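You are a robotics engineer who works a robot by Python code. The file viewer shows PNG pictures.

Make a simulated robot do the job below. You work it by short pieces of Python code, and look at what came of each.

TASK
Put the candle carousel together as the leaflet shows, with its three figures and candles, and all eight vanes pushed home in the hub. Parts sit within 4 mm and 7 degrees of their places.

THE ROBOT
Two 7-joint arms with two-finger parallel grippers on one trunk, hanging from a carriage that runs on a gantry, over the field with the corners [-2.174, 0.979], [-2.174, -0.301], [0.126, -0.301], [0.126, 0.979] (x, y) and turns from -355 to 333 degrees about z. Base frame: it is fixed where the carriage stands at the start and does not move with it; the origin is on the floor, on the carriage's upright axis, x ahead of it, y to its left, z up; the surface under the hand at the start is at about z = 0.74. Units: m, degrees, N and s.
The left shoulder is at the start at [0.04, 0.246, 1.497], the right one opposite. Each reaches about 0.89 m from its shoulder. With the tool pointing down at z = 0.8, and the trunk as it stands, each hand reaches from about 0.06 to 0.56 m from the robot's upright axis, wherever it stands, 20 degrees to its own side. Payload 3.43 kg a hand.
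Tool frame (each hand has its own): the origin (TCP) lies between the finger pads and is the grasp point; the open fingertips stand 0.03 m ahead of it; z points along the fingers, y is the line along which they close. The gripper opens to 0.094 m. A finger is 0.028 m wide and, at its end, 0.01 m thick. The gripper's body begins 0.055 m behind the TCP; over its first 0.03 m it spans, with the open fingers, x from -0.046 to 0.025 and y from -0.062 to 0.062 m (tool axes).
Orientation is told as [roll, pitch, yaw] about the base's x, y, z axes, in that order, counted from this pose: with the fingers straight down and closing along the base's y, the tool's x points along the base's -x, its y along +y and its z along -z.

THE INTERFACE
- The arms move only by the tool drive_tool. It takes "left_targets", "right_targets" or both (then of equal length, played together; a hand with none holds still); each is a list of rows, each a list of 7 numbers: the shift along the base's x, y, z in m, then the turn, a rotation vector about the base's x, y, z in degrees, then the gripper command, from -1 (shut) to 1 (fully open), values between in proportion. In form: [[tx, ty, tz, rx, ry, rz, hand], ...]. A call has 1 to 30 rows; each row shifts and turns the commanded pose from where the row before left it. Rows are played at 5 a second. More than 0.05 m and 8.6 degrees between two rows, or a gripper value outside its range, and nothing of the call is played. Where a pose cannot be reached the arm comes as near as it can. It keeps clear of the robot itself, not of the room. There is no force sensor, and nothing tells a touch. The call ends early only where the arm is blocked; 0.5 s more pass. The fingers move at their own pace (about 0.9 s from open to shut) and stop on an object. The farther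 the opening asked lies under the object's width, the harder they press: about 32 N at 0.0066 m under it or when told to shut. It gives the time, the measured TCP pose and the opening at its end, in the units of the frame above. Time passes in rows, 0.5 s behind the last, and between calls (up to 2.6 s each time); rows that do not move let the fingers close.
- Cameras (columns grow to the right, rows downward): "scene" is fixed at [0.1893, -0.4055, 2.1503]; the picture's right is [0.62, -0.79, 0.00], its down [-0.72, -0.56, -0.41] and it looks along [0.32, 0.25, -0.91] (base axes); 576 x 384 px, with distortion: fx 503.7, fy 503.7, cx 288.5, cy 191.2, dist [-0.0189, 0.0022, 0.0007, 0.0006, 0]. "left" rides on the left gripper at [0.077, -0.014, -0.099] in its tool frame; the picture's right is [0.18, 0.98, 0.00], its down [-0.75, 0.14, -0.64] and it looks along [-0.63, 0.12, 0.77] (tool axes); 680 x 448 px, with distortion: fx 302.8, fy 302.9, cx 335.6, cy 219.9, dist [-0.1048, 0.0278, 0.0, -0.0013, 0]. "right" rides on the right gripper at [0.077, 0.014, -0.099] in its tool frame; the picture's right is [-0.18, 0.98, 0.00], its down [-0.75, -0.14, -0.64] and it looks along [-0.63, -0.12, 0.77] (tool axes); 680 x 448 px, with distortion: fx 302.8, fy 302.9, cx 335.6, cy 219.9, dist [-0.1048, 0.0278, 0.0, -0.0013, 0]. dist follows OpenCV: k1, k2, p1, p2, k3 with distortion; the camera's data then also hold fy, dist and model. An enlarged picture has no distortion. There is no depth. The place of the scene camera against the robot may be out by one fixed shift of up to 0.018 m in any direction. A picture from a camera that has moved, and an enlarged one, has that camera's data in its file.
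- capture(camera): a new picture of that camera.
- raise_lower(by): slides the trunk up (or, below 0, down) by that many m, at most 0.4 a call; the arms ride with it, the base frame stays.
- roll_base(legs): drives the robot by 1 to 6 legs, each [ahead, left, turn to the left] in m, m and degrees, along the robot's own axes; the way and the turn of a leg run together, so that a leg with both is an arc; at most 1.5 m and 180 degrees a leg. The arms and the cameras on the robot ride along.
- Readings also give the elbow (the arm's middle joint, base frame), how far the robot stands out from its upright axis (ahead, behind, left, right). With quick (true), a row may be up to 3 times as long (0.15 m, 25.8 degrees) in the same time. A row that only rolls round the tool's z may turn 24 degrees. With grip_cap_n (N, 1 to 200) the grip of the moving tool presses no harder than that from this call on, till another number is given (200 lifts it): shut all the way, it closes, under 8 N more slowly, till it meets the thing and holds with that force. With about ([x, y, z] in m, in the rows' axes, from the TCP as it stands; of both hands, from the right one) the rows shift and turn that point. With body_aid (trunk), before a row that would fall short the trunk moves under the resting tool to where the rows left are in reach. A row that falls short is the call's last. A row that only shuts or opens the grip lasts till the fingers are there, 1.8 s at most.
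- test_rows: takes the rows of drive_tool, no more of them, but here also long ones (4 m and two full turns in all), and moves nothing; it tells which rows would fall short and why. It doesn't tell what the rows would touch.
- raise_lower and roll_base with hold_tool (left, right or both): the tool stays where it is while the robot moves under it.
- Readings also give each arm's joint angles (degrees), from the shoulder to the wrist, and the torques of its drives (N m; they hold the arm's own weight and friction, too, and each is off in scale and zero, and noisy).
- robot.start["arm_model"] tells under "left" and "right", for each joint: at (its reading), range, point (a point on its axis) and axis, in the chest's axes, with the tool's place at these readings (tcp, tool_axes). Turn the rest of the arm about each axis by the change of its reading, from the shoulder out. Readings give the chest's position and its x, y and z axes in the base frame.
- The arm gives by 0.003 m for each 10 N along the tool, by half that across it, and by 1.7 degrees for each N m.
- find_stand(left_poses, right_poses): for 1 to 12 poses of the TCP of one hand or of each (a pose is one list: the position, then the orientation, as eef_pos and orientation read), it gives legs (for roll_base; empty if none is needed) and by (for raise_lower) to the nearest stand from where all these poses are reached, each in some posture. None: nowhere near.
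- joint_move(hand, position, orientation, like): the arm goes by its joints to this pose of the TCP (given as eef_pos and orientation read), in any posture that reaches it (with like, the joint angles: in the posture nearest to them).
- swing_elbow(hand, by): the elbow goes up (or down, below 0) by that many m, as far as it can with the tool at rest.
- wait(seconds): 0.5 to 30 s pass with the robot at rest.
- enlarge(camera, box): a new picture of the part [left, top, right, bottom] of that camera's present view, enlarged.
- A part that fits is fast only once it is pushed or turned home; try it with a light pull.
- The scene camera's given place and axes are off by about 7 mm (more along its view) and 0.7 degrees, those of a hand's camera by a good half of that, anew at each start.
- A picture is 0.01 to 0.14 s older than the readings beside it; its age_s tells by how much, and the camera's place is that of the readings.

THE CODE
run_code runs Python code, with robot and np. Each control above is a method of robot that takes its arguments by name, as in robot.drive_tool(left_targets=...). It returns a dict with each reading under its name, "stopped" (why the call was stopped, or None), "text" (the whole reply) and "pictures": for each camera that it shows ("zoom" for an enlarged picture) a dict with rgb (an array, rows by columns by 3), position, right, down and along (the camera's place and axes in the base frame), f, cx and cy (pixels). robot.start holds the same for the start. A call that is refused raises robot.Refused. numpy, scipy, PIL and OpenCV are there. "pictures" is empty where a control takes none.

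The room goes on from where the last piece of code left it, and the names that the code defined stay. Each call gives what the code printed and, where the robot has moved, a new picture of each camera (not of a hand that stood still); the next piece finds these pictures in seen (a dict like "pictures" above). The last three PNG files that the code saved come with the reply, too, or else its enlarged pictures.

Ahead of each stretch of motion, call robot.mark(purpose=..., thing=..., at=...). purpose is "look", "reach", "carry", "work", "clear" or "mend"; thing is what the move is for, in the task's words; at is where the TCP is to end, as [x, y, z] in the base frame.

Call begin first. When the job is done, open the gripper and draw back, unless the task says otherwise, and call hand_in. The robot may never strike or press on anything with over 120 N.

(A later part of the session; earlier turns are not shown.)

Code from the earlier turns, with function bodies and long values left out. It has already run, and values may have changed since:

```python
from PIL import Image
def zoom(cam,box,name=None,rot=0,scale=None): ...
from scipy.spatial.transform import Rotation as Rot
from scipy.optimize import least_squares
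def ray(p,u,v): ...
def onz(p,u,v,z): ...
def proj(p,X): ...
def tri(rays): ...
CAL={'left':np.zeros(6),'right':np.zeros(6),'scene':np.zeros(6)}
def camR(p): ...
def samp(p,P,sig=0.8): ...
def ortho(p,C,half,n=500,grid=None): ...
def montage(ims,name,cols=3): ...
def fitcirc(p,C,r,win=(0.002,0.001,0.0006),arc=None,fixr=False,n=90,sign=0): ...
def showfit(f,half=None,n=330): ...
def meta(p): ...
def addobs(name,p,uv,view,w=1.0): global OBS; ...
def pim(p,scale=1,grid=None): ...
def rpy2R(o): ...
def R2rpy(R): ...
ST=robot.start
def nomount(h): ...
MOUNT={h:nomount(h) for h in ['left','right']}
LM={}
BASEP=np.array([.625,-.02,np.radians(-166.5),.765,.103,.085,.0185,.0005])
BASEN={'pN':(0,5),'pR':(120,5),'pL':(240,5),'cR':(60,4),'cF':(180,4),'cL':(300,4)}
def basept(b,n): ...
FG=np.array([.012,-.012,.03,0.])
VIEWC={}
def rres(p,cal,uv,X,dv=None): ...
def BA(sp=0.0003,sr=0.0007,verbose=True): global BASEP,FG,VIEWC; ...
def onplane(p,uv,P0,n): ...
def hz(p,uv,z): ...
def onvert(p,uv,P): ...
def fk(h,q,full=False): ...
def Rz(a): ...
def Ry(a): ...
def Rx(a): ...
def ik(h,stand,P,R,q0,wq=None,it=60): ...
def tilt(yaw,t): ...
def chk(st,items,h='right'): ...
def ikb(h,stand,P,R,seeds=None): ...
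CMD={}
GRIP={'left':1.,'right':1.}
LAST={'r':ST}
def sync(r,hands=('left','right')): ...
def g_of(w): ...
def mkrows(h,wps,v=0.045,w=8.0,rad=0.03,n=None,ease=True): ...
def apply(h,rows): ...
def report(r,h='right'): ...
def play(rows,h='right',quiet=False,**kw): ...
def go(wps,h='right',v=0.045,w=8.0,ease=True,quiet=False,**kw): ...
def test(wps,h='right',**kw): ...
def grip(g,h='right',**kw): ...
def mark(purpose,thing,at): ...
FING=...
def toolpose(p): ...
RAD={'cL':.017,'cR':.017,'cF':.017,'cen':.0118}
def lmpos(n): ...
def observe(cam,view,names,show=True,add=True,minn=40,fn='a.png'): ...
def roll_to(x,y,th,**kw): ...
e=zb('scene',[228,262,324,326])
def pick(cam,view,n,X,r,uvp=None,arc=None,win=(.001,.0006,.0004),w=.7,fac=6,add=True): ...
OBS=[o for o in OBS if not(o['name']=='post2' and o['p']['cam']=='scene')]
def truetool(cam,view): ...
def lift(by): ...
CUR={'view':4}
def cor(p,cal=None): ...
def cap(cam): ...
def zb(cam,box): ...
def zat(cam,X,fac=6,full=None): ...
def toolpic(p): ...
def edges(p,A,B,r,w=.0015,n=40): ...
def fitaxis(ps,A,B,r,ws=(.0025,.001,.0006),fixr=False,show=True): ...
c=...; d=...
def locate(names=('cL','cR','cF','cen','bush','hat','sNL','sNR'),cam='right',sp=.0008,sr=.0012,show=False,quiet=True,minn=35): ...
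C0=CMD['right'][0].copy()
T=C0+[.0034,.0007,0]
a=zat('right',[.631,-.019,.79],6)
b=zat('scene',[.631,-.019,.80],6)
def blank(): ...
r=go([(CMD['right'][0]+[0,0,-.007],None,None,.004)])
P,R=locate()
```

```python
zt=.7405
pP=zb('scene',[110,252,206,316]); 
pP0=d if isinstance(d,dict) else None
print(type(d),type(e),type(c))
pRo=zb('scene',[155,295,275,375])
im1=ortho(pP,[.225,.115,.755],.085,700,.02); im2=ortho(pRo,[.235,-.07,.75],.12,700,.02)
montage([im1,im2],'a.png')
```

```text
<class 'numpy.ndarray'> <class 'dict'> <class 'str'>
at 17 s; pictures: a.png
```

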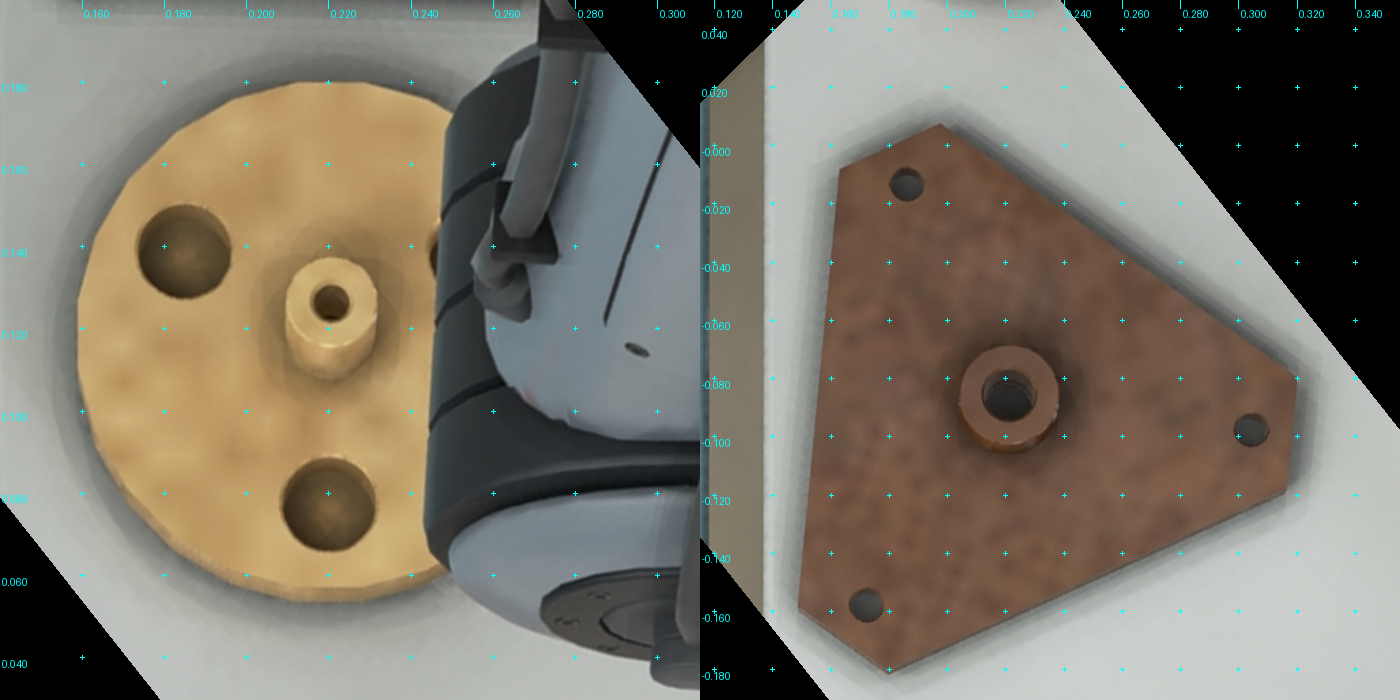

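```python
PLAT=np.array([.2203,.1178,.7525])
def platgrip(C,az,t):
    R=tilt(az,t); corner=np.array([.0135*np.sign(t),0,.03]); return np.array(C)+[0,0,.0025]-R@corner,R
def longtest(poses,h='right'):
    rows=[];p,R=CMD[h]
    for P2,R2 in poses:
        rows.append([*map(float,np.array(P2)-p),*map(float,Rot.from_matrix(R2@R.T).as_rotvec(degrees=True)),0.]); p,R=np.array(P2),R2
    return robot.test_rows(**{h+'_targets':rows})['text'].split('\n')[0]
up=(CMD['right'][0]+[0,0,.075],tilt(0,0))
for az in (45,70,90,120):
    G,Rg=platgrip(PLAT,az,50)
    print(az,G,longtest([up,((.5,-.03,1.0),tilt(az/3,20)),(G+[0,-.03,.08],Rg),(G,Rg)]))
    for az2 in (0,30,60):
        T,Rt=platgrip([.6315,-.019,1.005],az2,50); B,_=platgrip([.6315,-.019,.7935],az2,50)
        print('    ',az2,longtest([up,((.5,-.03,1.0),tilt(az/3,20)),(G+[0,-.03,.08],Rg),(G,Rg),(G+[0,0,.06],Rg),((.45,0.,1.02),tilt((az+az2)/2,50)),(T,Rt),(B,Rt)])[:230])
blank()
```

```text
45 [0.2102 0.1077 0.7846] right hand would fall short: row 1, 2, 3, 4 (row 1: the arm would meet the robot's body; short by 0.018 m and 0.0 degrees; another posture of the arm reaches the last pose; with body_aid the robot looks for a place from which the rows are in reach)
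     0 right hand would fall short: row 1, 2, 3, 4, 5, 6, 7, 8 (row 1: the arm would meet the robot's body; short by 0.018 m and 0.0 degrees; another posture of the arm reaches the last pose; with body_aid the robot looks for a place fro
     30 right hand would fall short: row 1, 2, 3, 4, 5, 6, 7, 8 (row 1: the arm would meet the robot's body; short by 0.018 m and 0.0 degrees; another posture of the arm reaches the last pose; with body_aid the robot looks for a place fro
     60 right hand would fall short: row 1, 2, 3, 4, 5, 6, 7, 8 (row 1: the arm would meet the robot's body; short by 0.018 m and 0.0 degrees; another posture of the arm reaches the last pose; with body_aid the robot looks for a place fro
70 [0.2154 0.1044 0.7846] right hand would fall short: row 1, 2, 3, 4 (row 1: the arm would meet the robot's body; short by 0.018 m and 0.0 degrees; another posture of the arm reaches the last pose; with body_aid the robot looks for a place from which the rows are in reach)
     0 right hand would fall short: row 1, 2, 3, 4, 5, 6, 7, 8 (row 1: the arm would meet the robot's body; short by 0.018 m and 0.0 degrees; another posture of the arm reaches the last pose; with body_aid the robot looks for a place fro
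     30 right hand would fall short: row 1, 2, 3, 4, 5, 6, 7, 8 (row 1: the arm would meet the robot's body; short by 0.018 m and 0.0 degrees; another posture of the arm reaches the last pose; with body_aid the robot looks for a place fro
     60 right hand would fall short: row 1, 2, 3, 4, 5, 6, 7, 8 (row 1: the arm would meet the robot's body; short by 0.018 m and 0.0 degrees; another posture of the arm reaches the last pose; with body_aid the robot looks for a place fro
90 [0.2203 0.1035 0.7846] right hand would fall short: row 1, 2, 3, 4 (row 1: the arm would meet the robot's body; short by 0.018 m and 0.0 degrees; another posture of the arm reaches the last pose; with body_aid the robot looks for a place from which the rows are in reach)
     0 right hand would fall short: row 1, 2, 3, 4, 5, 6, 7, 8 (row 1: the arm would meet the robot's body; short by 0.018 m and 0.0 degrees; another posture of the arm reaches the last pose; with body_aid the robot looks for a place fro
     30 right hand would fall short: row 1, 2, 3, 4, 5, 6, 7, 8 (row 1: the arm would meet the robot's body; short by 0.018 m and 0.0 degrees; another posture of the arm reaches the last pose; with body_aid the robot looks for a place fro
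     60 right hand would fall short: row 1, 2, 3, 4, 5, 6, 7, 8 (row 1: the arm would meet the robot's body; short by 0.018 m and 0.0 degrees; another posture of the arm reaches the last pose; with body_aid the robot looks for a place fro
120 [0.2275 0.1054 0.7846] right hand would fall short: row 1, 2, 3, 4 (row 1: the arm would meet the robot's body; short by 0.018 m and 0.0 degrees; another posture of the arm reaches the last pose; with body_aid the robot looks for a place from which the rows are in reach)
     0 right hand would fall short: row 1, 2, 3, 4, 5, 6, 7, 8 (row 1: the arm would meet the robot's body; short by 0.018 m and 0.0 degrees; another posture of the arm reaches the last pose; with body_aid the robot looks for a place fro
     30 right hand would fall short: row 1, 2, 3, 4, 5, 6, 7, 8 (row 1: the arm would meet the robot's body; short by 0.018 m and 0.0 degrees; another posture of the arm reaches the last pose; with body_aid the robot looks for a place fro
     60 right hand would fall short: row 1, 2, 3, 4, 5, 6, 7, 8 (row 1: the arm would meet the robot's body; short by 0.018 m and 0.0 degrees; another posture of the arm reaches the last pose; with body_aid the robot looks for a place fro
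at 17 s; pictures: scene, z.png
```

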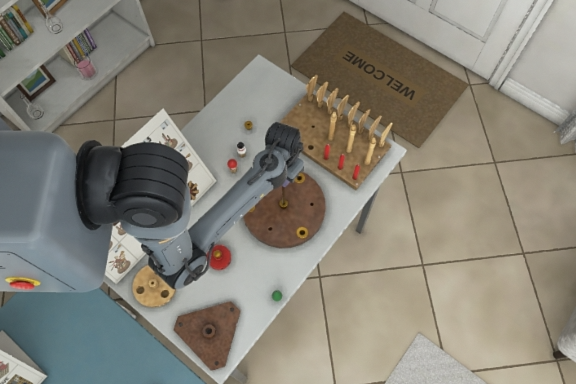

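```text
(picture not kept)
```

```python
up=((.58,-.019,.965),tilt(0,10))
for az in (45,70,90,120):
    G,Rg=platgrip(PLAT,az,50); pre=G-Rg[:,2]*.05+[0,0,.02]
    print(az,G,longtest([up,((.45,0.,.92),tilt(az/2,30)),(pre,Rg),(G,Rg)])[:200])
    for az2 in (0,30,60):
        T,Rt=platgrip([.6315,-.019,1.005],az2,50); B,_=platgrip([.6315,-.019,.7935],az2,50)
        print('    ',az2,longtest([up,((.45,0.,.92),tilt(az/2,30)),(pre,Rg),(G,Rg),(G+[0.02,0,.06],Rg),((.48,0.,1.02),tilt((az+az2)/2,50)),(T,Rt),(B,Rt)])[:130])
blank()
```

```text
45 [0.2102 0.1077 0.7846] every row is in reach
     0 every row is in reach
     30 every row is in reach
     60 every row is in reach
70 [0.2154 0.1044 0.7846] every row is in reach
     0 every row is in reach
     30 every row is in reach
     60 every row is in reach
90 [0.2203 0.1035 0.7846] every row is in reach
     0 every row is in reach
     30 every row is in reach
     60 every row is in reach
120 [0.2275 0.1054 0.7846] every row is in reach
     0 every row is in reach
     30 every row is in reach
     60 every row is in reach
at 17 s; pictures: scene, z.png
```

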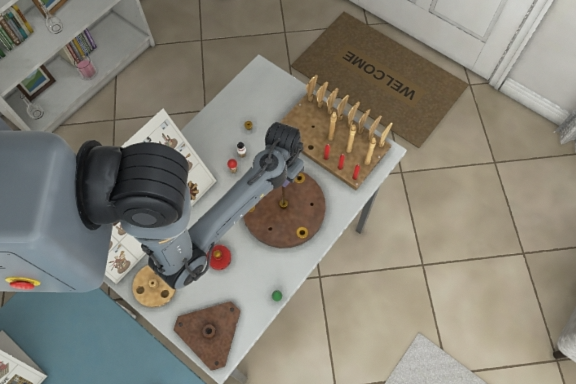

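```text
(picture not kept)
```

```python
for az,az2 in ((10,-9),(20,1),(30,11),(120,-19)):
    G,Rg=platgrip(PLAT,az,50); pre=G-Rg[:,2]*.05+[0,0,.02]
    T,Rt=platgrip([.6315,-.019,1.005],az2,50); B,_=platgrip([.6315,-.019,.7935],az2,50)
    print(az,longtest([up,((.42,0.,.92),tilt(az/2,30)),(pre,Rg),(G,Rg),(G+[0.02,0,.06],Rg),((.48,0.,1.02),tilt((az+az2)/2,50)),(T,Rt),(B,Rt)])[:200])
    q,e,pts=ik('right',(.126,.131,37.6,1.482),G,Rg,[-30,10,-30,80,20,-20,10]); print(q.round(0),e,pts[3],pts[5])
blank()
```

```text
10 right hand would fall short: row 3, 4, 5 (row 3: the arm would meet the robot's body; short by 0.024 m and 2.0 degrees; another posture of the arm reaches the last pose; with body_aid the robot looks 
[-33. -19. -34.  42.  65.  23.  40.] 1.1846333929775177e-15 [ 0.1106 -0.0323  1.2049] [0.0629 0.09   0.9068]
20 right hand would fall short: row 4 (row 4: the arm would meet the robot's body; short by 0.021 m and 0.0 degrees; another posture of the arm reaches the last pose; with body_aid the robot looks for a 
[-35. -11. -43.  48.  62.  19.  36.] 6.66233117189376e-16 [ 0.1205 -0.0749  1.2003] [0.0701 0.0631 0.9068]
30 every row is in reach
[-35.  -4. -50.  53.  59.  16.  32.] 1.4918015759901813e-16 [ 0.1388 -0.1133  1.1961] [0.0819 0.0379 0.9068]
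120 right hand would fall short: row 7 (row 7: the arm would meet the robot's body; short by 0.047 m and 23.0 degrees; another posture of the arm reaches the last pose; with body_aid the robot looks for a
[-15.  37. -63.  80. -11.   9.  -9.] 3.917394913312329e-16 [ 0.3681 -0.2204  1.2001] [ 0.3002 -0.0206  0.9068]
at 17 s; pictures: scene, z.png
```

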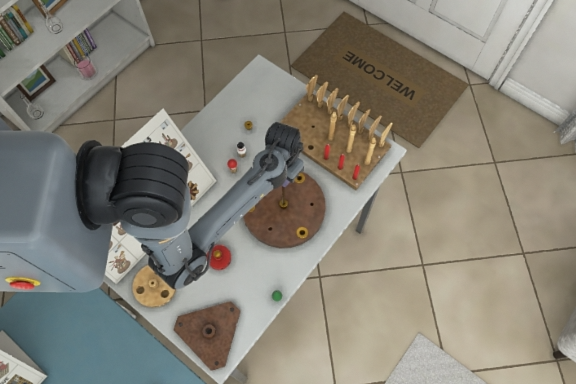

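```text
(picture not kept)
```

```python
mark('clear','shaft',[.58,-.019,.965])
c0=CMD['right'][0].copy()
rows=[[0,0,.0055,0,0,0,-1],[0,0,0,0,0,0,g_of(.035)],[0,0,0,0,0,0,g_of(.035)],[0,0,0,0,0,0,g_of(.035)]]
r=play(rows,quiet=True); print(r['right_opening'])
G,Rg=platgrip(PLAT,35,50); hd=Rz(35)[:,0]; pre=G-hd*.035+[0,0,.045]
mark('reach','platform',pre)
r=go([((.58,-.019,.965),tilt(0,8),g_of(.04)),((.42,0.,.92),tilt(18,30),g_of(.045)),((.26,.06,.86),tilt(30,45)),(pre,Rg)])
CUR['view']+=1
a=zat('right',PLAT+[0,0,.01],1.9); b=zat('right',[.39,.025,.765],4); c=zat('scene',[.6315,-.019,.88],5); 
montage([pim(a,1,50),pim(b,1,50),pim(c,1,50)],'a.png',2)
```

```text
0.0355
clock: 20.5
left_eef_pos: [0.2276, 0.8153, 1.155]
left_orientation: [-0.1, -35.1, 65.8]
left_opening: 0.0942
left_joint angles: [7.0, 4.9, 25.0, 112.5, 3.5, -85.9, -0.4]
left_joint torques: [10.67, 6.67, 0.84, 5.55, -0.04, 0.52, -0.17]
left_elbow: [0.0348, 0.4268, 1.15]
right_eef_pos: [0.5815, -0.0176, 0.962]
right_orientation: [0.4, -7.6, 0.7]
right_opening: 0.0412
right_joint angles: [-21.1, -12.8, 30.2, 117.8, 1.1, -85.7, 3.1]
right_joint torques: [4.23, 1.31, 0.3, 9.94, -0.21, 0.03, -0.29]
right_elbow: [0.1952, -0.05, 1.1638]
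right hand out of reach, approached as far as the arm can: row 3 (row 3: the arm would meet the robot's body; short by 0.042 m and 7.0 degrees)
right joints allow a turn about the tool's z of: [230.0, 0.0]
trunk travel left (down, up): [-0.635, 0.146]
robot x, y, heading: [0.1259, 0.1323, 37.5]
stands out: [0.551, 0.129, 0.543, 0.446]
chest position: [0.1254, 0.1307, 1.4816]
chest axes: [[0.7911, 0.6117, 0.0001], [-0.6117, 0.7911, 0.0], [-0.0001, 0.0, 1.0]]
t20.5 right [ 0.5815 -0.0176  0.962 ] [0.4, -7.6, 0.7] open 0.0412 | meas-cmd mm [ 401.6 -107.1  132.4] deg [-12.8  41.  -32.5] | q [-21, -13, 30, 118, 1, -86, 3] elb [ 0.2  -0.05  1.16] chest z 1.4816 
Traceback (most recent call last):
  File "code35", line 8, in <module>
    r=go([((.58,-.019,.965),tilt(0,8),g_of(.04)),((.42,0.,.92),tilt(18,30),g_of(.045)),((.26,.06,.86),tilt(30,45)),(pre,Rg)])
  File "code15", line 41, in go
    def go(wps,h='right',v=0.045,w=8.0,ease=True,quiet=False,**kw): return play(mkrows(h,wps,v,w,ease=ease),h,quiet,**kw)
                                                                           ~~~~^^^^^^^^^^^^^^^^^^^^^^^^^^^^^^^^^^^^^^^^^^
  File "code15", line 38, in play
    if r['stopped'] or 'short' in r['text']: print(r['text']); report(r,h); raise RuntimeError('stopped')
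                                                                            ^^^^^^^^^^^^^^^^^^^^^^^^^^^^^
RuntimeError: stopped
at 20 s; pictures: scene, right
```

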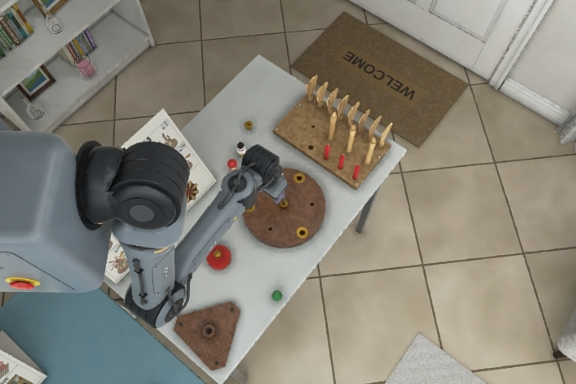

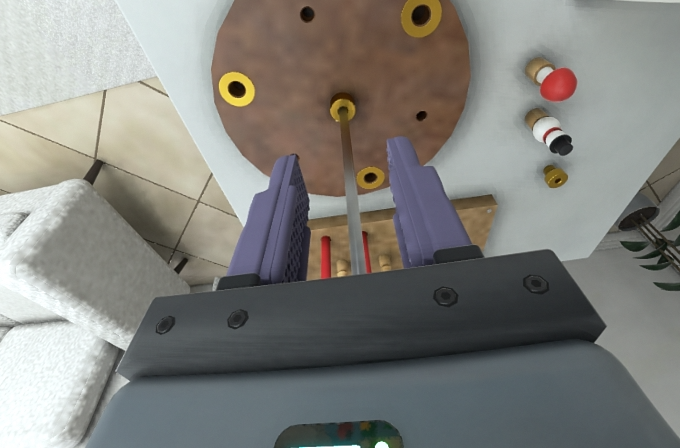

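```python
sync(LAST['r'],['right']); GRIP['right']=g_of(.041)
P,R=locate(); CMD['right']=(P,R)
IMS=[]
a=zat('right',[.631,-.019,.85],3); b=zat('scene',[.631,-.019,.88],6)
pim(b).save('b.png')
A,B,rr,m=fitaxis([(a,.05,.8)],[.6315,-.0191,.782],[.6315,-.0191,.978],.004,fixr=True); print(A,B,rr,m)
montage(IMS,'a.png')
def oktest(rows,h='right'):
    t=robot.test_rows(**{h+'_targets':rows[:30]})['text'].split('\n')[0]; return t.startswith('every'),t
def go(wps,h='right',v=0.045,w=8.0,ease=True,quiet=False,**kw):
    rows=mkrows(h,wps,v,w,ease=ease); ok,t=oktest(rows,h)
    if not ok: raise RuntimeError('not played: '+t)
    return play(rows,h,quiet,**kw)
def test(wps,h='right',**kw):
    rows=mkrows(h,wps,**kw); ok,t=oktest(rows,h); print(len(rows),'rows',t[:150]); return ok
for via in [[((.48,-.08,.90),tilt(20,20)),((.30,-.02,.85),tilt(35,42))],[((.52,-.05,.90),tilt(15,12)),((.32,0.02,.85),tilt(35,35))],[((.45,-.12,.90),tilt(30,20)),((.26,-.04,.85),tilt(40,45))],[((.42,0.,.90),tilt(18,30)),((.26,.06,.86),tilt(30,45))]]:
    test(via+[(pre,Rg),(G,Rg)])
```

```text
view 8 ['cL', 'cR', 'cF', 'cen', 'bush', 'hat', 'sNL', 'sNR'] maxres mm 1.22 tool [ 0.5812 -0.018   0.9623] [ 0.27 -7.71  0.97] tool-cmd mm [-0.26 -0.37  0.28]
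[ 0.6344 -0.0189  0.782 ] [ 0.6312 -0.0185  0.978 ] 0.004 2.398827366661624e-05
14 rows right hand would fall short: row 1, 2, 3, 4, 5, 6, 7, 8, 9, 10, 11, 12 (row 1: the arm would meet the robot's body; short by 0.016 m and 3.0 degrees; 
14 rows right hand would fall short: row 1, 2, 3, 4, 5, 6, 7, 8, 9, 10, 11, 12 (row 1: the arm would meet the robot's body; short by 0.015 m and 2.0 degrees; 
15 rows right hand would fall short: row 1, 2, 3, 4, 5, 6, 7, 8, 9, 10 (row 1: the arm would meet the robot's body; short by 0.016 m and 3.0 degrees; another 
13 rows right hand would fall short: row 1, 2, 3, 4, 5, 6, 7, 8, 9, 10, 11 (row 1: the arm would meet the robot's body; short by 0.016 m and 3.0 degrees; anot
at 20 s; pictures: scene, b.png, a.png
```

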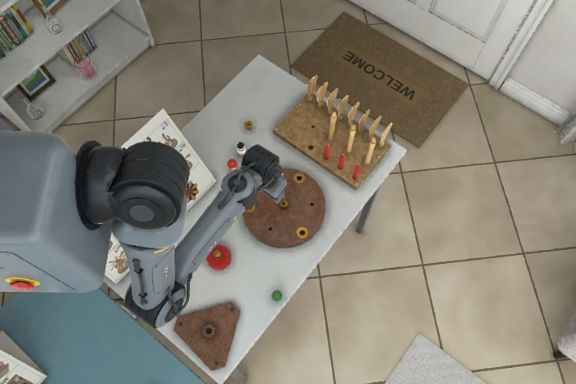

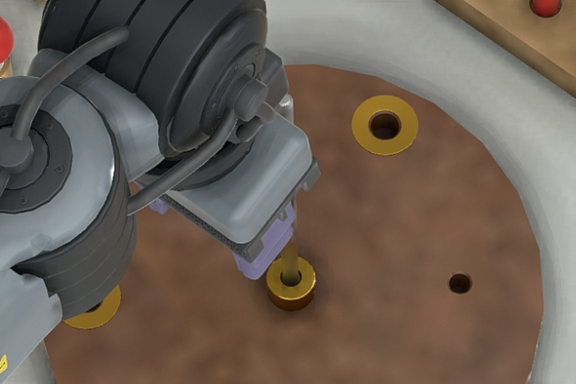

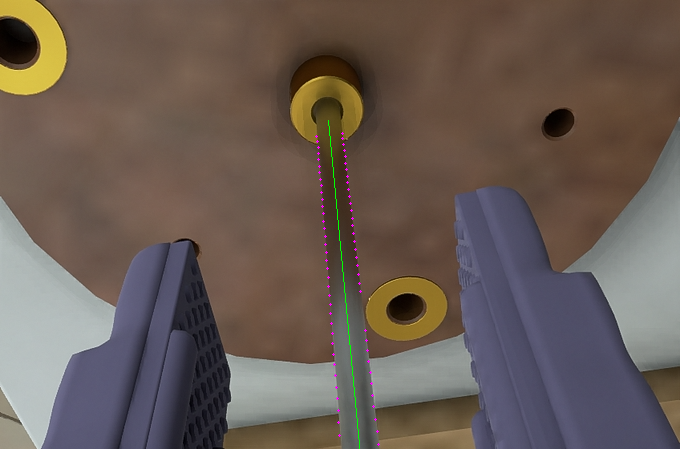

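```python
for o in OBS:
    if o['view']==8: print(o['name'],(rres(o['p'],CAL['right'],o['uv'],lmpos(o['name']),VIEWC[('right',8)])*1e3).round(2),end='; ')
mark('reach','platform',pre)
r=robot.swing_elbow(hand='right',by=0.07); LAST['r']=r; report(r)
for via in [[((.48,-.08,.90),tilt(20,20)),((.30,-.02,.85),tilt(35,42))],[((.42,0.,.90),tilt(18,30)),((.26,.06,.86),tilt(30,45))]]:
    test(via+[(pre,Rg),(G,Rg)])
blank()
```

```text
cL [ 0.03 -0.04]; cR [-0.07 -0.21]; cF [-0.11 -0.25]; cen [0.05 0.15]; bush [-0.05  0.22]; hat [0.03 0.3 ]; sNL [-0.15 -0.06]; sNR [0.63 1.22]; t20.9 right [ 0.5814 -0.0177  0.9618] [0.4, -7.6, 0.7] open 0.0412 | meas-cmd mm [ 0.2  0.3 -0.5] deg [ 0.1  0.1 -0.3] | q [-21, -13, 30, 118, 1, -86, 3] elb [ 0.2  -0.05  1.16] chest z 1.4816 
14 rows right hand would fall short: row 1, 2, 3, 4, 5, 6, 7, 8, 9, 10, 11, 12 (row 1: the arm would meet the robot's body; short by 0.016 m and 3.0 degrees; 
13 rows right hand would fall short: row 1, 2, 3, 4, 5, 6, 7, 8, 9, 10, 11 (row 1: the arm would meet the robot's body; short by 0.016 m and 3.0 degrees; anot
at 21 s; pictures: scene, z.png
```

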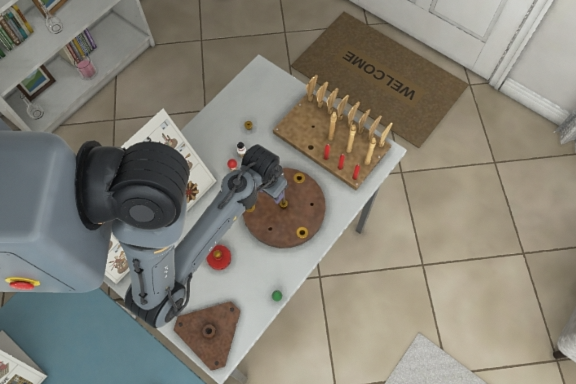

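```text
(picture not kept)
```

```python
print([l for l in r['text'].split('\n') if 'elbow' in l and 'left' not in l])
OBS=[o for o in OBS if not(o['view']==8 and o['name']=='sNR')]
def stand():
    r=LAST['r']; c=r['chest position']; ax=np.array(r['chest axes']); return (c[0],c[1],np.degrees(np.arctan2(ax[0][1],ax[0][0])),c[2])
def wfk(q,st=None,h='right'):
    st=st or stand(); C=np.array([st[0],st[1],st[3]]); p,R,pts,_=fk(h,q,True); Rc=Rz(st[2]); return Rc@p+C,Rc@R,(Rc@pts.T).T+C
def jpath(q1,n=8):
    q0=np.array(LAST['r']['right_joint angles'])
    for s in np.linspace(0,1,n+1):
        p,R,pts=wfk(q0+s*(np.array(q1)-q0)); print('%.2f'%s,p.round(3),R2rpy(R).round(0),'cam',(p+R@MOUNT['right'][0]).round(3),'elb',pts[3].round(2))
q1,e,pts=ik('right',stand(),pre,Rg,[-35,10,-55,65,55,5,30]); print(q1.round(0),e); jpath(q1)
```

```text
['right_elbow: [0.1952, -0.05, 1.1638]']
[-42.   5. -58.  67.  62.  12.  26.] 4.152893174642619e-16
0.00 [ 0.582 -0.018  0.961] [ 0. -8.  1.] cam [ 0.492 -0.006  1.05 ] elb [ 0.2  -0.05  1.16]
0.12 [0.576 0.032 0.919] [  2. -12.   1.] cam [0.48  0.041 1.   ] elb [ 0.19 -0.06  1.16]
0.25 [0.551 0.074 0.878] [  3. -16.   1.] cam [0.449 0.081 0.953] elb [ 0.18 -0.08  1.17]
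0.38 [0.509 0.104 0.842] [  3. -20.   3.] cam [0.402 0.109 0.908] elb [ 0.18 -0.09  1.17]
0.50 [0.454 0.121 0.813] [  2. -25.   5.] cam [0.342 0.122 0.87 ] elb [ 0.17 -0.11  1.18]
0.62 [0.39  0.126 0.795] [  0. -30.  10.] cam [0.273 0.118 0.842] elb [ 0.16 -0.12  1.18]
0.75 [0.322 0.121 0.792] [ -1. -36.  17.] cam [0.203 0.1   0.826] elb [ 0.15 -0.14  1.19]
0.88 [0.252 0.108 0.803] [ -1. -43.  26.] cam [0.134 0.069 0.823] elb [ 0.15 -0.15  1.2 ]
1.00 [0.18 0.09 0.83] [ -0. -50.  35.] cam [0.069 0.029 0.834] elb [ 0.14 -0.17  1.22]
at 21 s; pictures: none, as the robot has not moved
```

```python
Pm,Rm=np.array([.40,0.,.94]),tilt(20,25)
q1,e,pts=ik('right',stand(),Pm,Rm,[-35,35,-45,105,40,-50,40],it=10); print(q1.round(0),e); jpath(q1,6)
```

```text
[-42.  48. -47. 125.  50. -48.  37.] 1.3675665667911384e-16
0.00 [ 0.582 -0.018  0.961] [ 0. -8.  1.] cam [ 0.492 -0.006  1.05 ] elb [ 0.2  -0.05  1.16]
0.17 [0.61  0.01  0.978] [ -2. -16.   4.] cam [0.507 0.02  1.051] elb [ 0.21 -0.1   1.16]
0.33 [0.608 0.041 0.984] [ -2. -23.   7.] cam [0.498 0.045 1.044] elb [ 0.23 -0.16  1.17]
0.50 [0.579 0.064 0.977] [ -2. -27.  11.] cam [0.465 0.06  1.03 ] elb [ 0.25 -0.21  1.19]
0.67 [0.529 0.068 0.963] [ -1. -28.  15.] cam [0.414 0.055 1.013] elb [ 0.28 -0.25  1.22]
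0.83 [0.466 0.048 0.947] [ -0. -28.  18.] cam [0.353 0.027 0.999] elb [ 0.31 -0.29  1.25]
1.00 [0.4  0.   0.94] [ -0. -25.  20.] cam [ 0.29  -0.025  0.997] elb [ 0.34 -0.32  1.29]
at 21 s; pictures: none, as the robot has not moved
```

```python
for via in [[((.55,.03,.88),tilt(5,10)),((.42,.08,.85),tilt(20,20)),((.28,.09,.85),tilt(35,35))],
            [((.56,.04,.92),tilt(10,8)),((.45,.10,.86),tilt(25,12)),((.28,.10,.85),tilt(35,30))],
            [((.57,.0,.88),tilt(0,8)),((.5,.06,.84),tilt(15,10)),((.3,.09,.84),tilt(35,30))],
            [((.55,.06,.90),tilt(25,10)),((.42,.10,.86),tilt(45,25)),((.28,.10,.85),tilt(45,42))]]:
    test(via+[(pre,Rg),(G,Rg)])
blank()
```

```text
14 rows right hand would fall short: row 12 (row 12: the arm would meet the robot's body; short by 0.01 m and 2.0 degrees; another posture of the arm reaches 
14 rows right hand would fall short: row 14 (row 14: the arm would meet the robot's body; short by 0.008 m and 0.0 degrees; another posture of the arm reaches
14 rows right hand would fall short: row 12 (row 12: the arm would meet the robot's body; short by 0.011 m and 2.0 degrees; another posture of the arm reaches
15 rows right hand would fall short: row 2, 3, 4, 5, 6, 7, 8, 9, 10, 11, 12, 13 (row 2: the arm would meet the robot's body; short by 0.03 m and 7.0 degrees;
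at 21 s; pictures: scene, z.png
```

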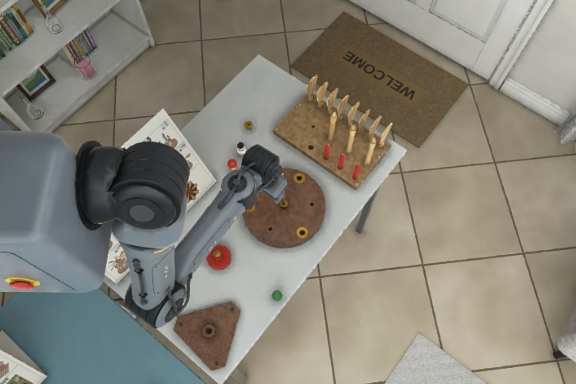

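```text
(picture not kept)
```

```python
for az in (50,60,70,90):
    G,Rg=platgrip(PLAT,az,50); hd=Rz(az)[:,0]; pre=G-hd*.035+[0,0,.045]
    T,Rt=platgrip([.6315,-.019,1.005],az-19.3,50); B,_=platgrip([.6315,-.019,.7935],az-19.3,50)
    print(az); via=[((.55,.03,.88),tilt(3,10)),((.42,.08,.85),tilt(az*.3,18)),((.28,.08,.85),tilt(az*.75,35))]
    test(via+[(pre,Rg),(G,Rg)])
    rows=mkrows('right',via+[(pre,Rg),(G,Rg),(G+[0.03,0,.06],Rg),((.5,0.03,1.02),tilt(az-12,50)),(T,Rt),(B,Rt)],n=30); print(oktest(rows)[1][:150])
blank()
```

```text
50
15 rows every row is in reach
every row is in reach
60
15 rows every row is in reach
every row is in reach
70
16 rows every row is in reach
every row is in reach
90
17 rows every row is in reach
every row is in reach
at 21 s; pictures: scene, z.png
```

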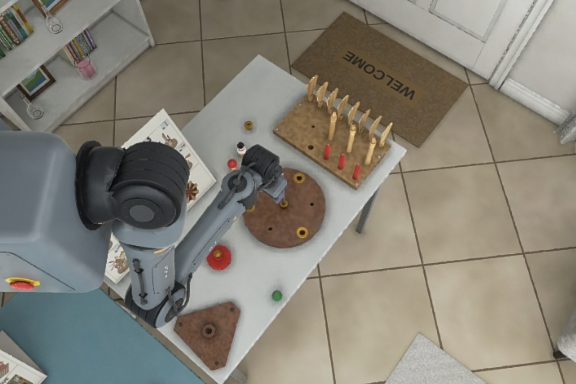

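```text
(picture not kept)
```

```python
az=55; G,Rg=platgrip(PLAT,az,47); hd=Rz(az)[:,0]; pre=G-hd*.035+[0,0,.045]
mark('reach','platform',pre)
r=go([((.55,.03,.88),tilt(3,10),g_of(.045)),((.42,.08,.85),tilt(az*.3,18)),((.28,.08,.85),tilt(az*.75,35)),(pre,Rg)])
P,R=locate(show=True,quiet=False)
a=zat('right',PLAT+[0,0,.01],1.9); b=zat('right',[.39,.025,.765],4); c=zat('scene',[.6315,-.019,.88],5); 
montage([pim(a,1,50),pim(b,1,50),pim(c,1,50)],'a.png',2)
```

```text
t24.1 right [0.1927 0.0782 0.8296] [-0.3, -47.1, 54.8] open 0.0444 | meas-cmd mm [-0.2 -0.5 -0.7] deg [-0.  -0.2 -0.4] | q [-57, 3, -25, 85, 13, 19, -10] elb [ 0.1  -0.21  1.28] chest z 1.4816 
right cL ok d mm [-3.47  0.83] r 0.01689 45 0.132
right cF BAD d mm [ 0.97 -0.39] r 0.01736 32 0.204
right cen BAD d mm [-2.24  1.01] r 0.01197 33 0.165
right bush BAD d mm [1.7  0.23] r 0.01187 37 0.175
right hat BAD d mm [0.24 1.8 ] r 0.00603 28 0.106
right sNL ok d mm [-1.32  2.  ] r 0.00299 40 0.087
view 9 ['cL', 'sNL'] maxres mm 0.08 tool [0.1925 0.0781 0.8296] [ -0.36 -47.03  54.76] tool-cmd mm [-0.39 -0.57 -0.75]
at 24 s; pictures: scene, right, loc.png, a.png
```

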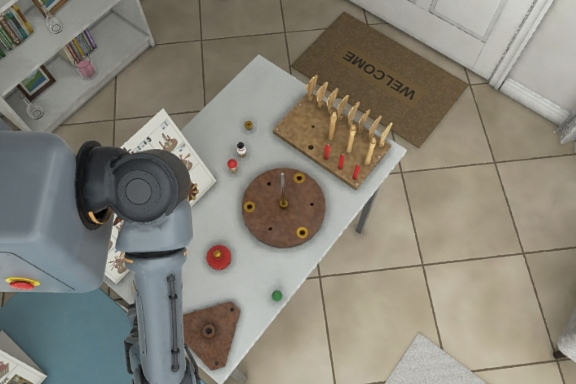

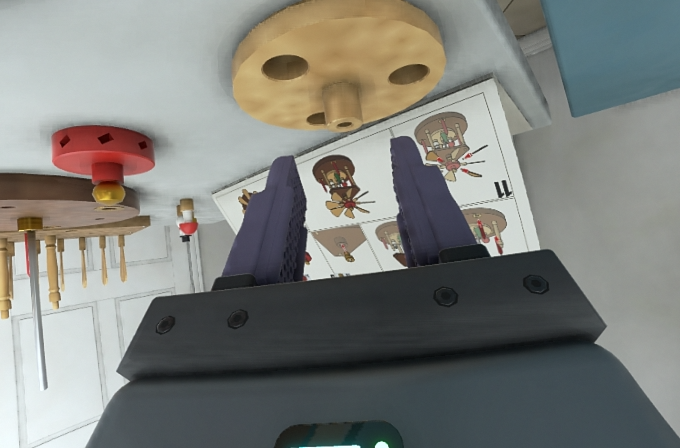

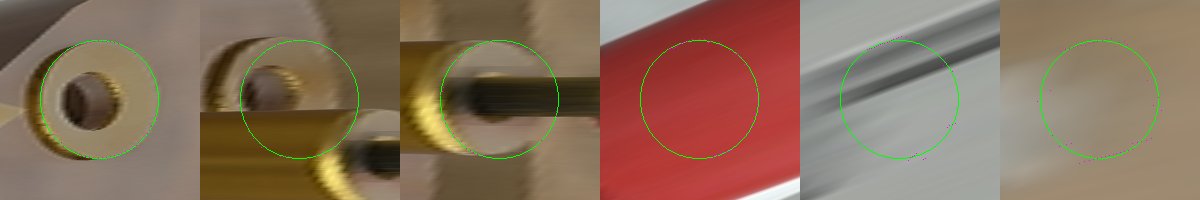

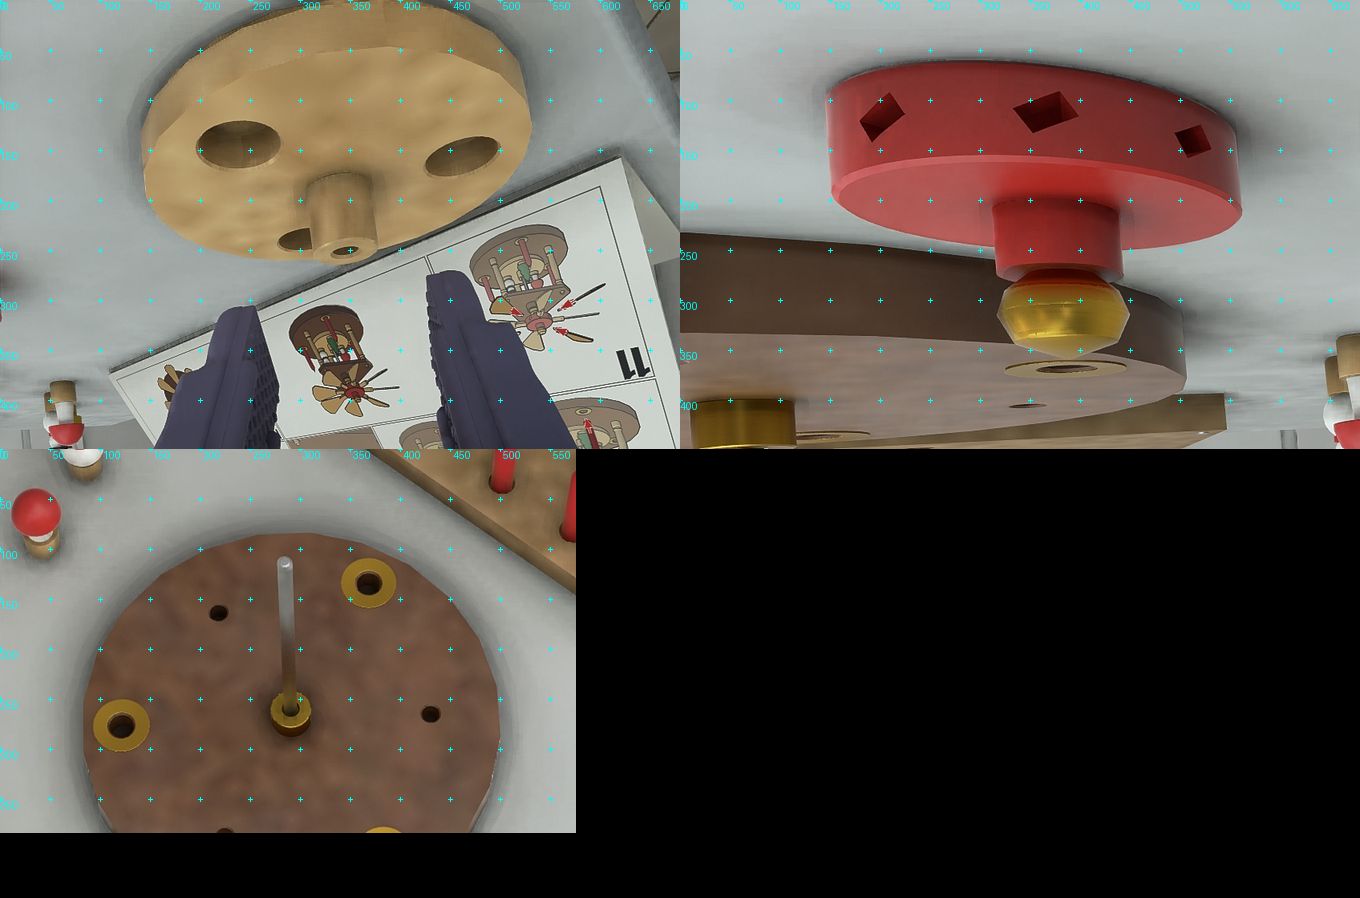

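```python
OBS=[o for o in OBS if not(o['view']==9)]
IMS=[]; pHubSide=b; pPlatSide=a
def fit(p,n,X,r,view=None,arc=None,win=(.002,.001,.0005),w=.7,fixr=False,half=None):
    X=np.array(X,float); d=X-p['position']; az=np.degrees(np.arctan2(d[1],d[0]))
    if arc=='far': arc=(az-100,az+100)
    if arc=='near': arc=(az+95,az+265)
    f=fitcirc(p,X,r,win=win,arc=arc,fixr=fixr); print(p['cam'],n,f['C'],round(f['r'],5),f['n'],round(f['mad']*1e3,3))
    if view is not None: addobs(n,p,f['uv'],view,w)
    IMS.append(showfit(f,half,n=190)); return f
for n,X in [('pk1',(.220,.0765,.7525)),('pk2',(.1848,.138,.7525))]:
    fit(pP,n,X,.0113,2,w=.5); 
fit(pP,'pboss',(.220,.1178,.7735),.011,2,'far',w=.5)
for n,uv,z,rr,arc in [('pk1',(239,144),.7525,.0115,None),('pk2',(463,156),.7525,.0115,None),('pboss',(345,248),.7735,.011,'far')]:
    X=hz(a,uv,z); fit(zat('right',X,5),n,X,rr,9,arc,w=.5)
X=basept(BASEP,'cL')+[-.004,0,0]; fit(zat('right',X,6),'cL',X,.017,9,'far',w=.6,fixr=True)
montage(IMS,'a.png',8)
p1=zb('right',[10,340,124,415]); p2=zb('scene',[235,150,331,214]); montage([pim(p1,1,50),pim(p2,1,50)],'b.png')
```

```text
scene pk1 [0.22   0.0782 0.7525] 0.01146 84 0.083
scene pk2 [0.1848 0.1398 0.7525] 0.01146 88 0.074
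scene pboss [0.2202 0.1194 0.7735] 0.01102 88 0.089
right pk1 [0.2205 0.0789 0.7525] 0.01145 85 0.052
right pk2 [0.185  0.141  0.7525] 0.01146 72 0.066
right pboss [0.2236 0.124  0.7735] 0.01095 77 0.067
right cL [0.5636 0.0579 0.7664] 0.017 49 0.209
at 24 s; pictures: a.png, b.png
```

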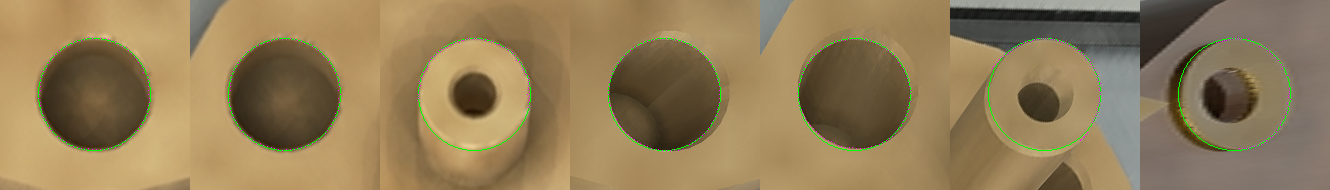

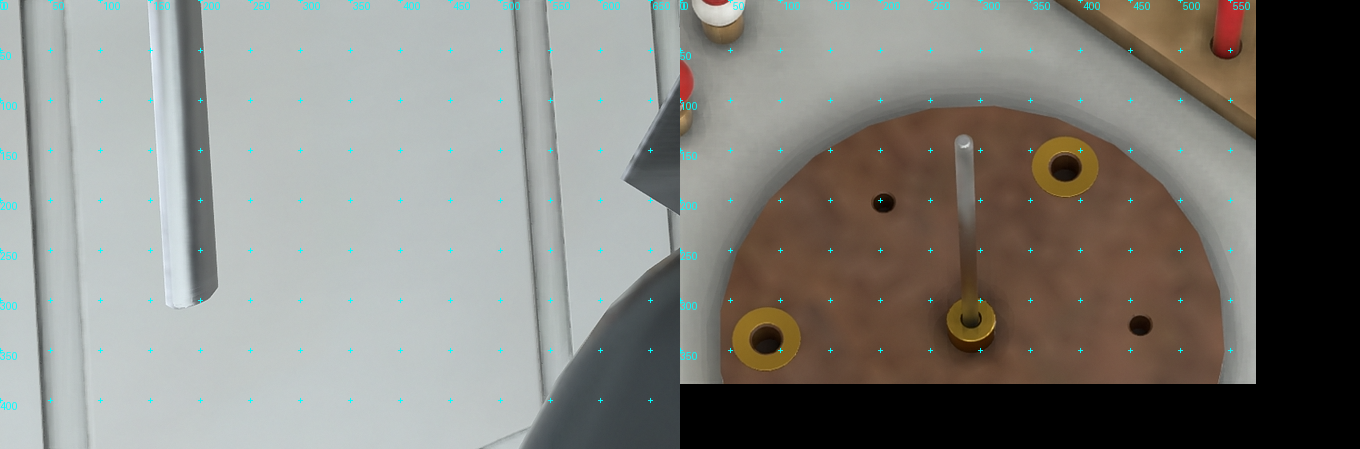

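```python
READ={('right',0):(ST['right_eef_pos'],ST['right_orientation']),('left',0):(ST['left_eef_pos'],ST['left_orientation']),('left',1):((0.4904,0.2034,0.9224),(0,0,0))}
for v,x in enumerate([((0.5631,-0.183,0.9741),(-0.2,0,0)),((0.8929,0.075,1.0398),(0.3,-0.1,-0.4)),((0.9085,0.0785,0.9501),(-0.1,0.2,-0.1)),((0.6308,-0.0193,1.0067),(-0.2,0.2,-0.2)),((0.6353,-0.0187,0.9798),(-0.1,0.2,-0.2)),((0.6343,-0.0182,0.9551),(-0.2,0.2,-0.1)),((0.637,-0.0187,0.9548),(0,0.3,0.1)),((0.5815,-0.0176,0.962),(0.4,-7.6,0.7)),((0.1927,0.0782,0.8296),(-0.3,-47.1,54.8))]): READ['right',v+1]=x
def BA(sp=0.0006,sr=0.001,verbose=True,thr=.0004):
    global BASEP,FG
    isb=lambda n:n in BASEN or n=='cen'
    names=sorted({o['name'] for o in OBS if not isb(o['name'])}); names=[n for n in names if sum(o['name']==n for o in OBS)>1]
    for n in names:
        if n not in LM: LM[n]=tri([ray(cor(o['p']),*o['uv']) for o in OBS if o['name']==n])[0]
    obs=[o for o in OBS if o['name'] in names or isb(o['name'])]
    views=sorted({(o['p']['cam'],o['view']) for o in obs if o['p']['cam']!='scene'}); cams=['left','right','scene']
    bn=list(BASEN)+['cen']; li=np.array([(bn+names).index(o['name']) for o in obs]); ci=np.array([cams.index(o['p']['cam']) for o in obs])
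    vi=np.array([views.index((o['p']['cam'],o['view'])) if o['p']['cam']!='scene' else len(views) for o in obs])
    Rc=np.array([camR(o['p']) for o in obs]); Pc=np.array([o['p']['position'] for o in obs]); Dc=np.array([camR(o['p']).T@ray(o['p'],*o['uv'])[1] for o in obs]); xy=Dc[:,:2]/Dc[:,2:]
    W=np.array([o['w']/(.0002 if o['p']['cam']=='scene' else .00012) for o in obs])
    vp=[[o['p'] for o in obs if (o['p']['cam'],o['view'])==v][0] for v in views]; TP=[toolpose(p) for p in vp]
    Pt=np.array([t[0] for t in TP]); Cv=np.array([p['position'] for p in vp]); hasr=np.array([v in READ for v in views])[:,None]
    Pr=np.array([READ[v][0] if v in READ else t[0] for v,t in zip(views,TP)]); dRr=np.array([Rot.from_matrix(rpy2R(READ[v][1])@t[1].T).as_rotvec() if v in READ else np.zeros(3) for v,t in zip(views,TP)])
    x0=np.concatenate([CAL[c] for c in cams]+[BASEP,FG]+[LM[n] for n in names]+[VIEWC.get(v,np.zeros(6)) for v in views]); k=30+3*len(names)
    def f(x,det=False):
        cal=x[:18].reshape(3,6); b=x[18:26]; fg=x[26:30]; L=np.r_[[basept(b,n) for n in bn],x[30:k].reshape(-1,3)]; vc=np.r_[x[k:].reshape(-1,6),np.zeros((1,6))]
        R=Rot.from_rotvec(vc[:,3:]).as_matrix()[vi]@Rc@Rot.from_rotvec(cal[:,3:]).as_matrix()[ci]; P=Pc+np.einsum('nij,nj->ni',Rc,cal[ci,:3])+vc[vi,:3]
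        Xc=np.einsum('nji,nj->ni',R,L[li]-P); e=(Xc[:,:2]-xy*Xc[:,2:])*Dc[:,2:]; r=[(e*W[:,None]).ravel()]
        if det:
            for o,ee in zip(obs,e):
                if np.linalg.norm(ee)>det: print('  res',o['p']['cam'],o['view'],o['name'],(ee*1e3).round(2))
        for p,uv,kk,s,op in FING:
            r.append(rres(p,cal[cams.index(p['cam'])],np.array(uv),np.array([fg[0] if kk=='n' else fg[1],s*(op/2+fg[3]),fg[2]]))/.0003)
        r.append([(fg[0]+fg[1])/.0005,(fg[2]-.03)/.001,fg[3]/.0005,(b[7]-.0005)/.0005])
        r.append((cal/np.array([[.003,.003,.006]+[.005]*3]*2+[[.012]*3+[.01]*3])).ravel()); vc=vc[:-1]
        r.append((vc/np.r_[[sp]*3,[sr]*3]).ravel()); r.append(((Pt+vc[:,:3]+np.cross(vc[:,3:],Pt-Cv)-Pr)/.0007*hasr).ravel()); r.append(((vc[:,3:]-dRr)/.002*hasr).ravel())
        return np.concatenate(r)
    o=least_squares(f,x0,x_scale=1e-3,loss='soft_l1',f_scale=2.5); x=o.x
    for i,c in enumerate(cams): CAL[c]=x[6*i:6*i+6]
    BASEP=x[18:26]; FG=x[26:30]
    for i,n in enumerate(names): LM[n]=x[30+3*i:33+3*i]
    for i,v in enumerate(views): VIEWC[v]=x[k+6*i:k+6*i+6]
    if verbose:
        sd=np.sqrt(np.diag(np.linalg.inv(o.jac.T@o.jac))); f(x,thr); print('cost',round(o.cost,1),len(o.fun)-len(x))
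        for i,c in enumerate(cams): print(c,(CAL[c][:3]*1e3).round(2),np.degrees(CAL[c][3:]).round(3),'sd',(sd[6*i:6*i+3]*1e3).round(2),np.degrees(sd[6*i+3:6*i+6]).round(2))
        print('base',BASEP,np.degrees(BASEP[2]).round(2),'sd',(sd[18:26]*1e3).round(2),'FG',FG)
        if verbose>1:
            for i,n in enumerate(names): print(n,LM[n],(sd[30+3*i:33+3*i]*1e3).round(2))
addobs('stop',p1,(190,300),9,.25); addobs('stop',p2,(283.5,141.5),9,.4)
BA(verbose=2)
P,R=truetool('right',9); print(P,R2rpy(R),(P-CMD['right'][0])*1e3)
IMS=[]; a2=zb('right',[0,225,260,396])
print(fitaxis([(a2,.05,.95),(p2,.05,.95)],[.6315,-.0191,.782],[.6315,-.0191,.978],.004)); blank()
```

```text
res left 0 pN [0.55 0.07]
  res scene 0 hat [-0.24 -0.48]
cost 65.6 233
left [-0.21  2.75  7.83] [ 0.03  -0.156 -0.037] sd [0.29 0.66 0.86] [0.1  0.09 0.07]
right [-4.02  1.99  0.55] [ 0.28  -0.043 -0.022] sd [0.24 0.59 0.74] [0.06 0.06 0.05]
scene [-5.67 -8.62  0.05] [-0.057 -0.396 -0.122] sd [2.86 3.11 1.52] [0.12 0.11 0.07]
base [ 0.631  -0.0192 -2.9537  0.7656  0.1021  0.084   0.0159  0.001 ] -169.24 sd [0.48 0.26 1.06 0.85 0.11 0.15 0.26 0.24] FG [ 0.0136 -0.0134  0.0296  0.0008]
bush [0.7811 0.2466 0.7656] [0.77 0.55 1.02]
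hat [0.6939 0.2    0.81  ] [0.7  0.51 0.99]
hole [0.8399 0.0383 0.7618] [0.62 0.39 1.31]
pboss [0.219  0.1185 0.7758] [0.65 0.7  0.74]
pk1 [0.219  0.0776 0.7531] [0.67 0.65 0.8 ]
pk2 [0.1837 0.1395 0.7528] [0.63 0.84 0.8 ]
post1 [0.9055 0.0085 0.908 ] [0.68 0.44 1.1 ]
post2 [ 0.9051 -0.0613  0.9083] [0.73 0.89 1.32]
post3 [ 0.9052 -0.1317  0.908 ] [0.61 0.56 0.93]
sFL [0.9456 0.1637 0.7627] [1.33 0.85 2.97]
sFR [ 0.9459 -0.1496  0.7615] [1.32 0.58 1.73]
sNL [0.8252 0.1635 0.7629] [0.91 0.57 1.15]
sNR [ 0.8251 -0.1494  0.7627] [0.58 0.39 0.88]
shaftR [0.9061 0.0785 0.9747] [0.89 0.35 1.2 ]
stop [ 0.6308 -0.019   0.9793] [0.86 0.51 1.19]
[0.1921 0.078  0.8294] [ -0.4141 -47.0833  54.8886] [-0.8329 -0.728  -0.9414]
(array([ 0.6309, -0.0189,  0.782 ]), array([ 0.6312, -0.0187,  0.978 ]), np.float64(0.003982952571143428), np.float64(5.809139703945483e-05))
at 24 s; pictures: z.png
```

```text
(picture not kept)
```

```python
CMD['right']=(P+.3*(CMD['right'][0]-P),Rot.from_matrix([R,R,CMD['right'][1]]).mean().as_matrix())
PLAT=np.array([.219,.1185,.754]); G,Rg=platgrip(PLAT,55,47)
mark('reach','platform',G)
r=go([(G-hd*.006+[0,0,.012],Rg,g_of(.038),.03),(G,None,g_of(.036),.012)])
CUR['view']+=1; READ['right',CUR['view']]=(r['right_eef_pos'],r['right_orientation'])
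a=zb('right',[200,40,480,230]); pim(a,1.3,50).save('a.png')
```

```text
t25.4 right [0.2122 0.1089 0.7877] [0.2, -46.9, 54.6] open 0.0362 | meas-cmd mm [0.5 0.8 0.9] deg [-0.   0.2 -0.3] | q [-48, 0, -24, 75, 12, 19, -9] elb [ 0.11 -0.17  1.24] chest z 1.4816
at 25 s; pictures: scene, right, a.png
```

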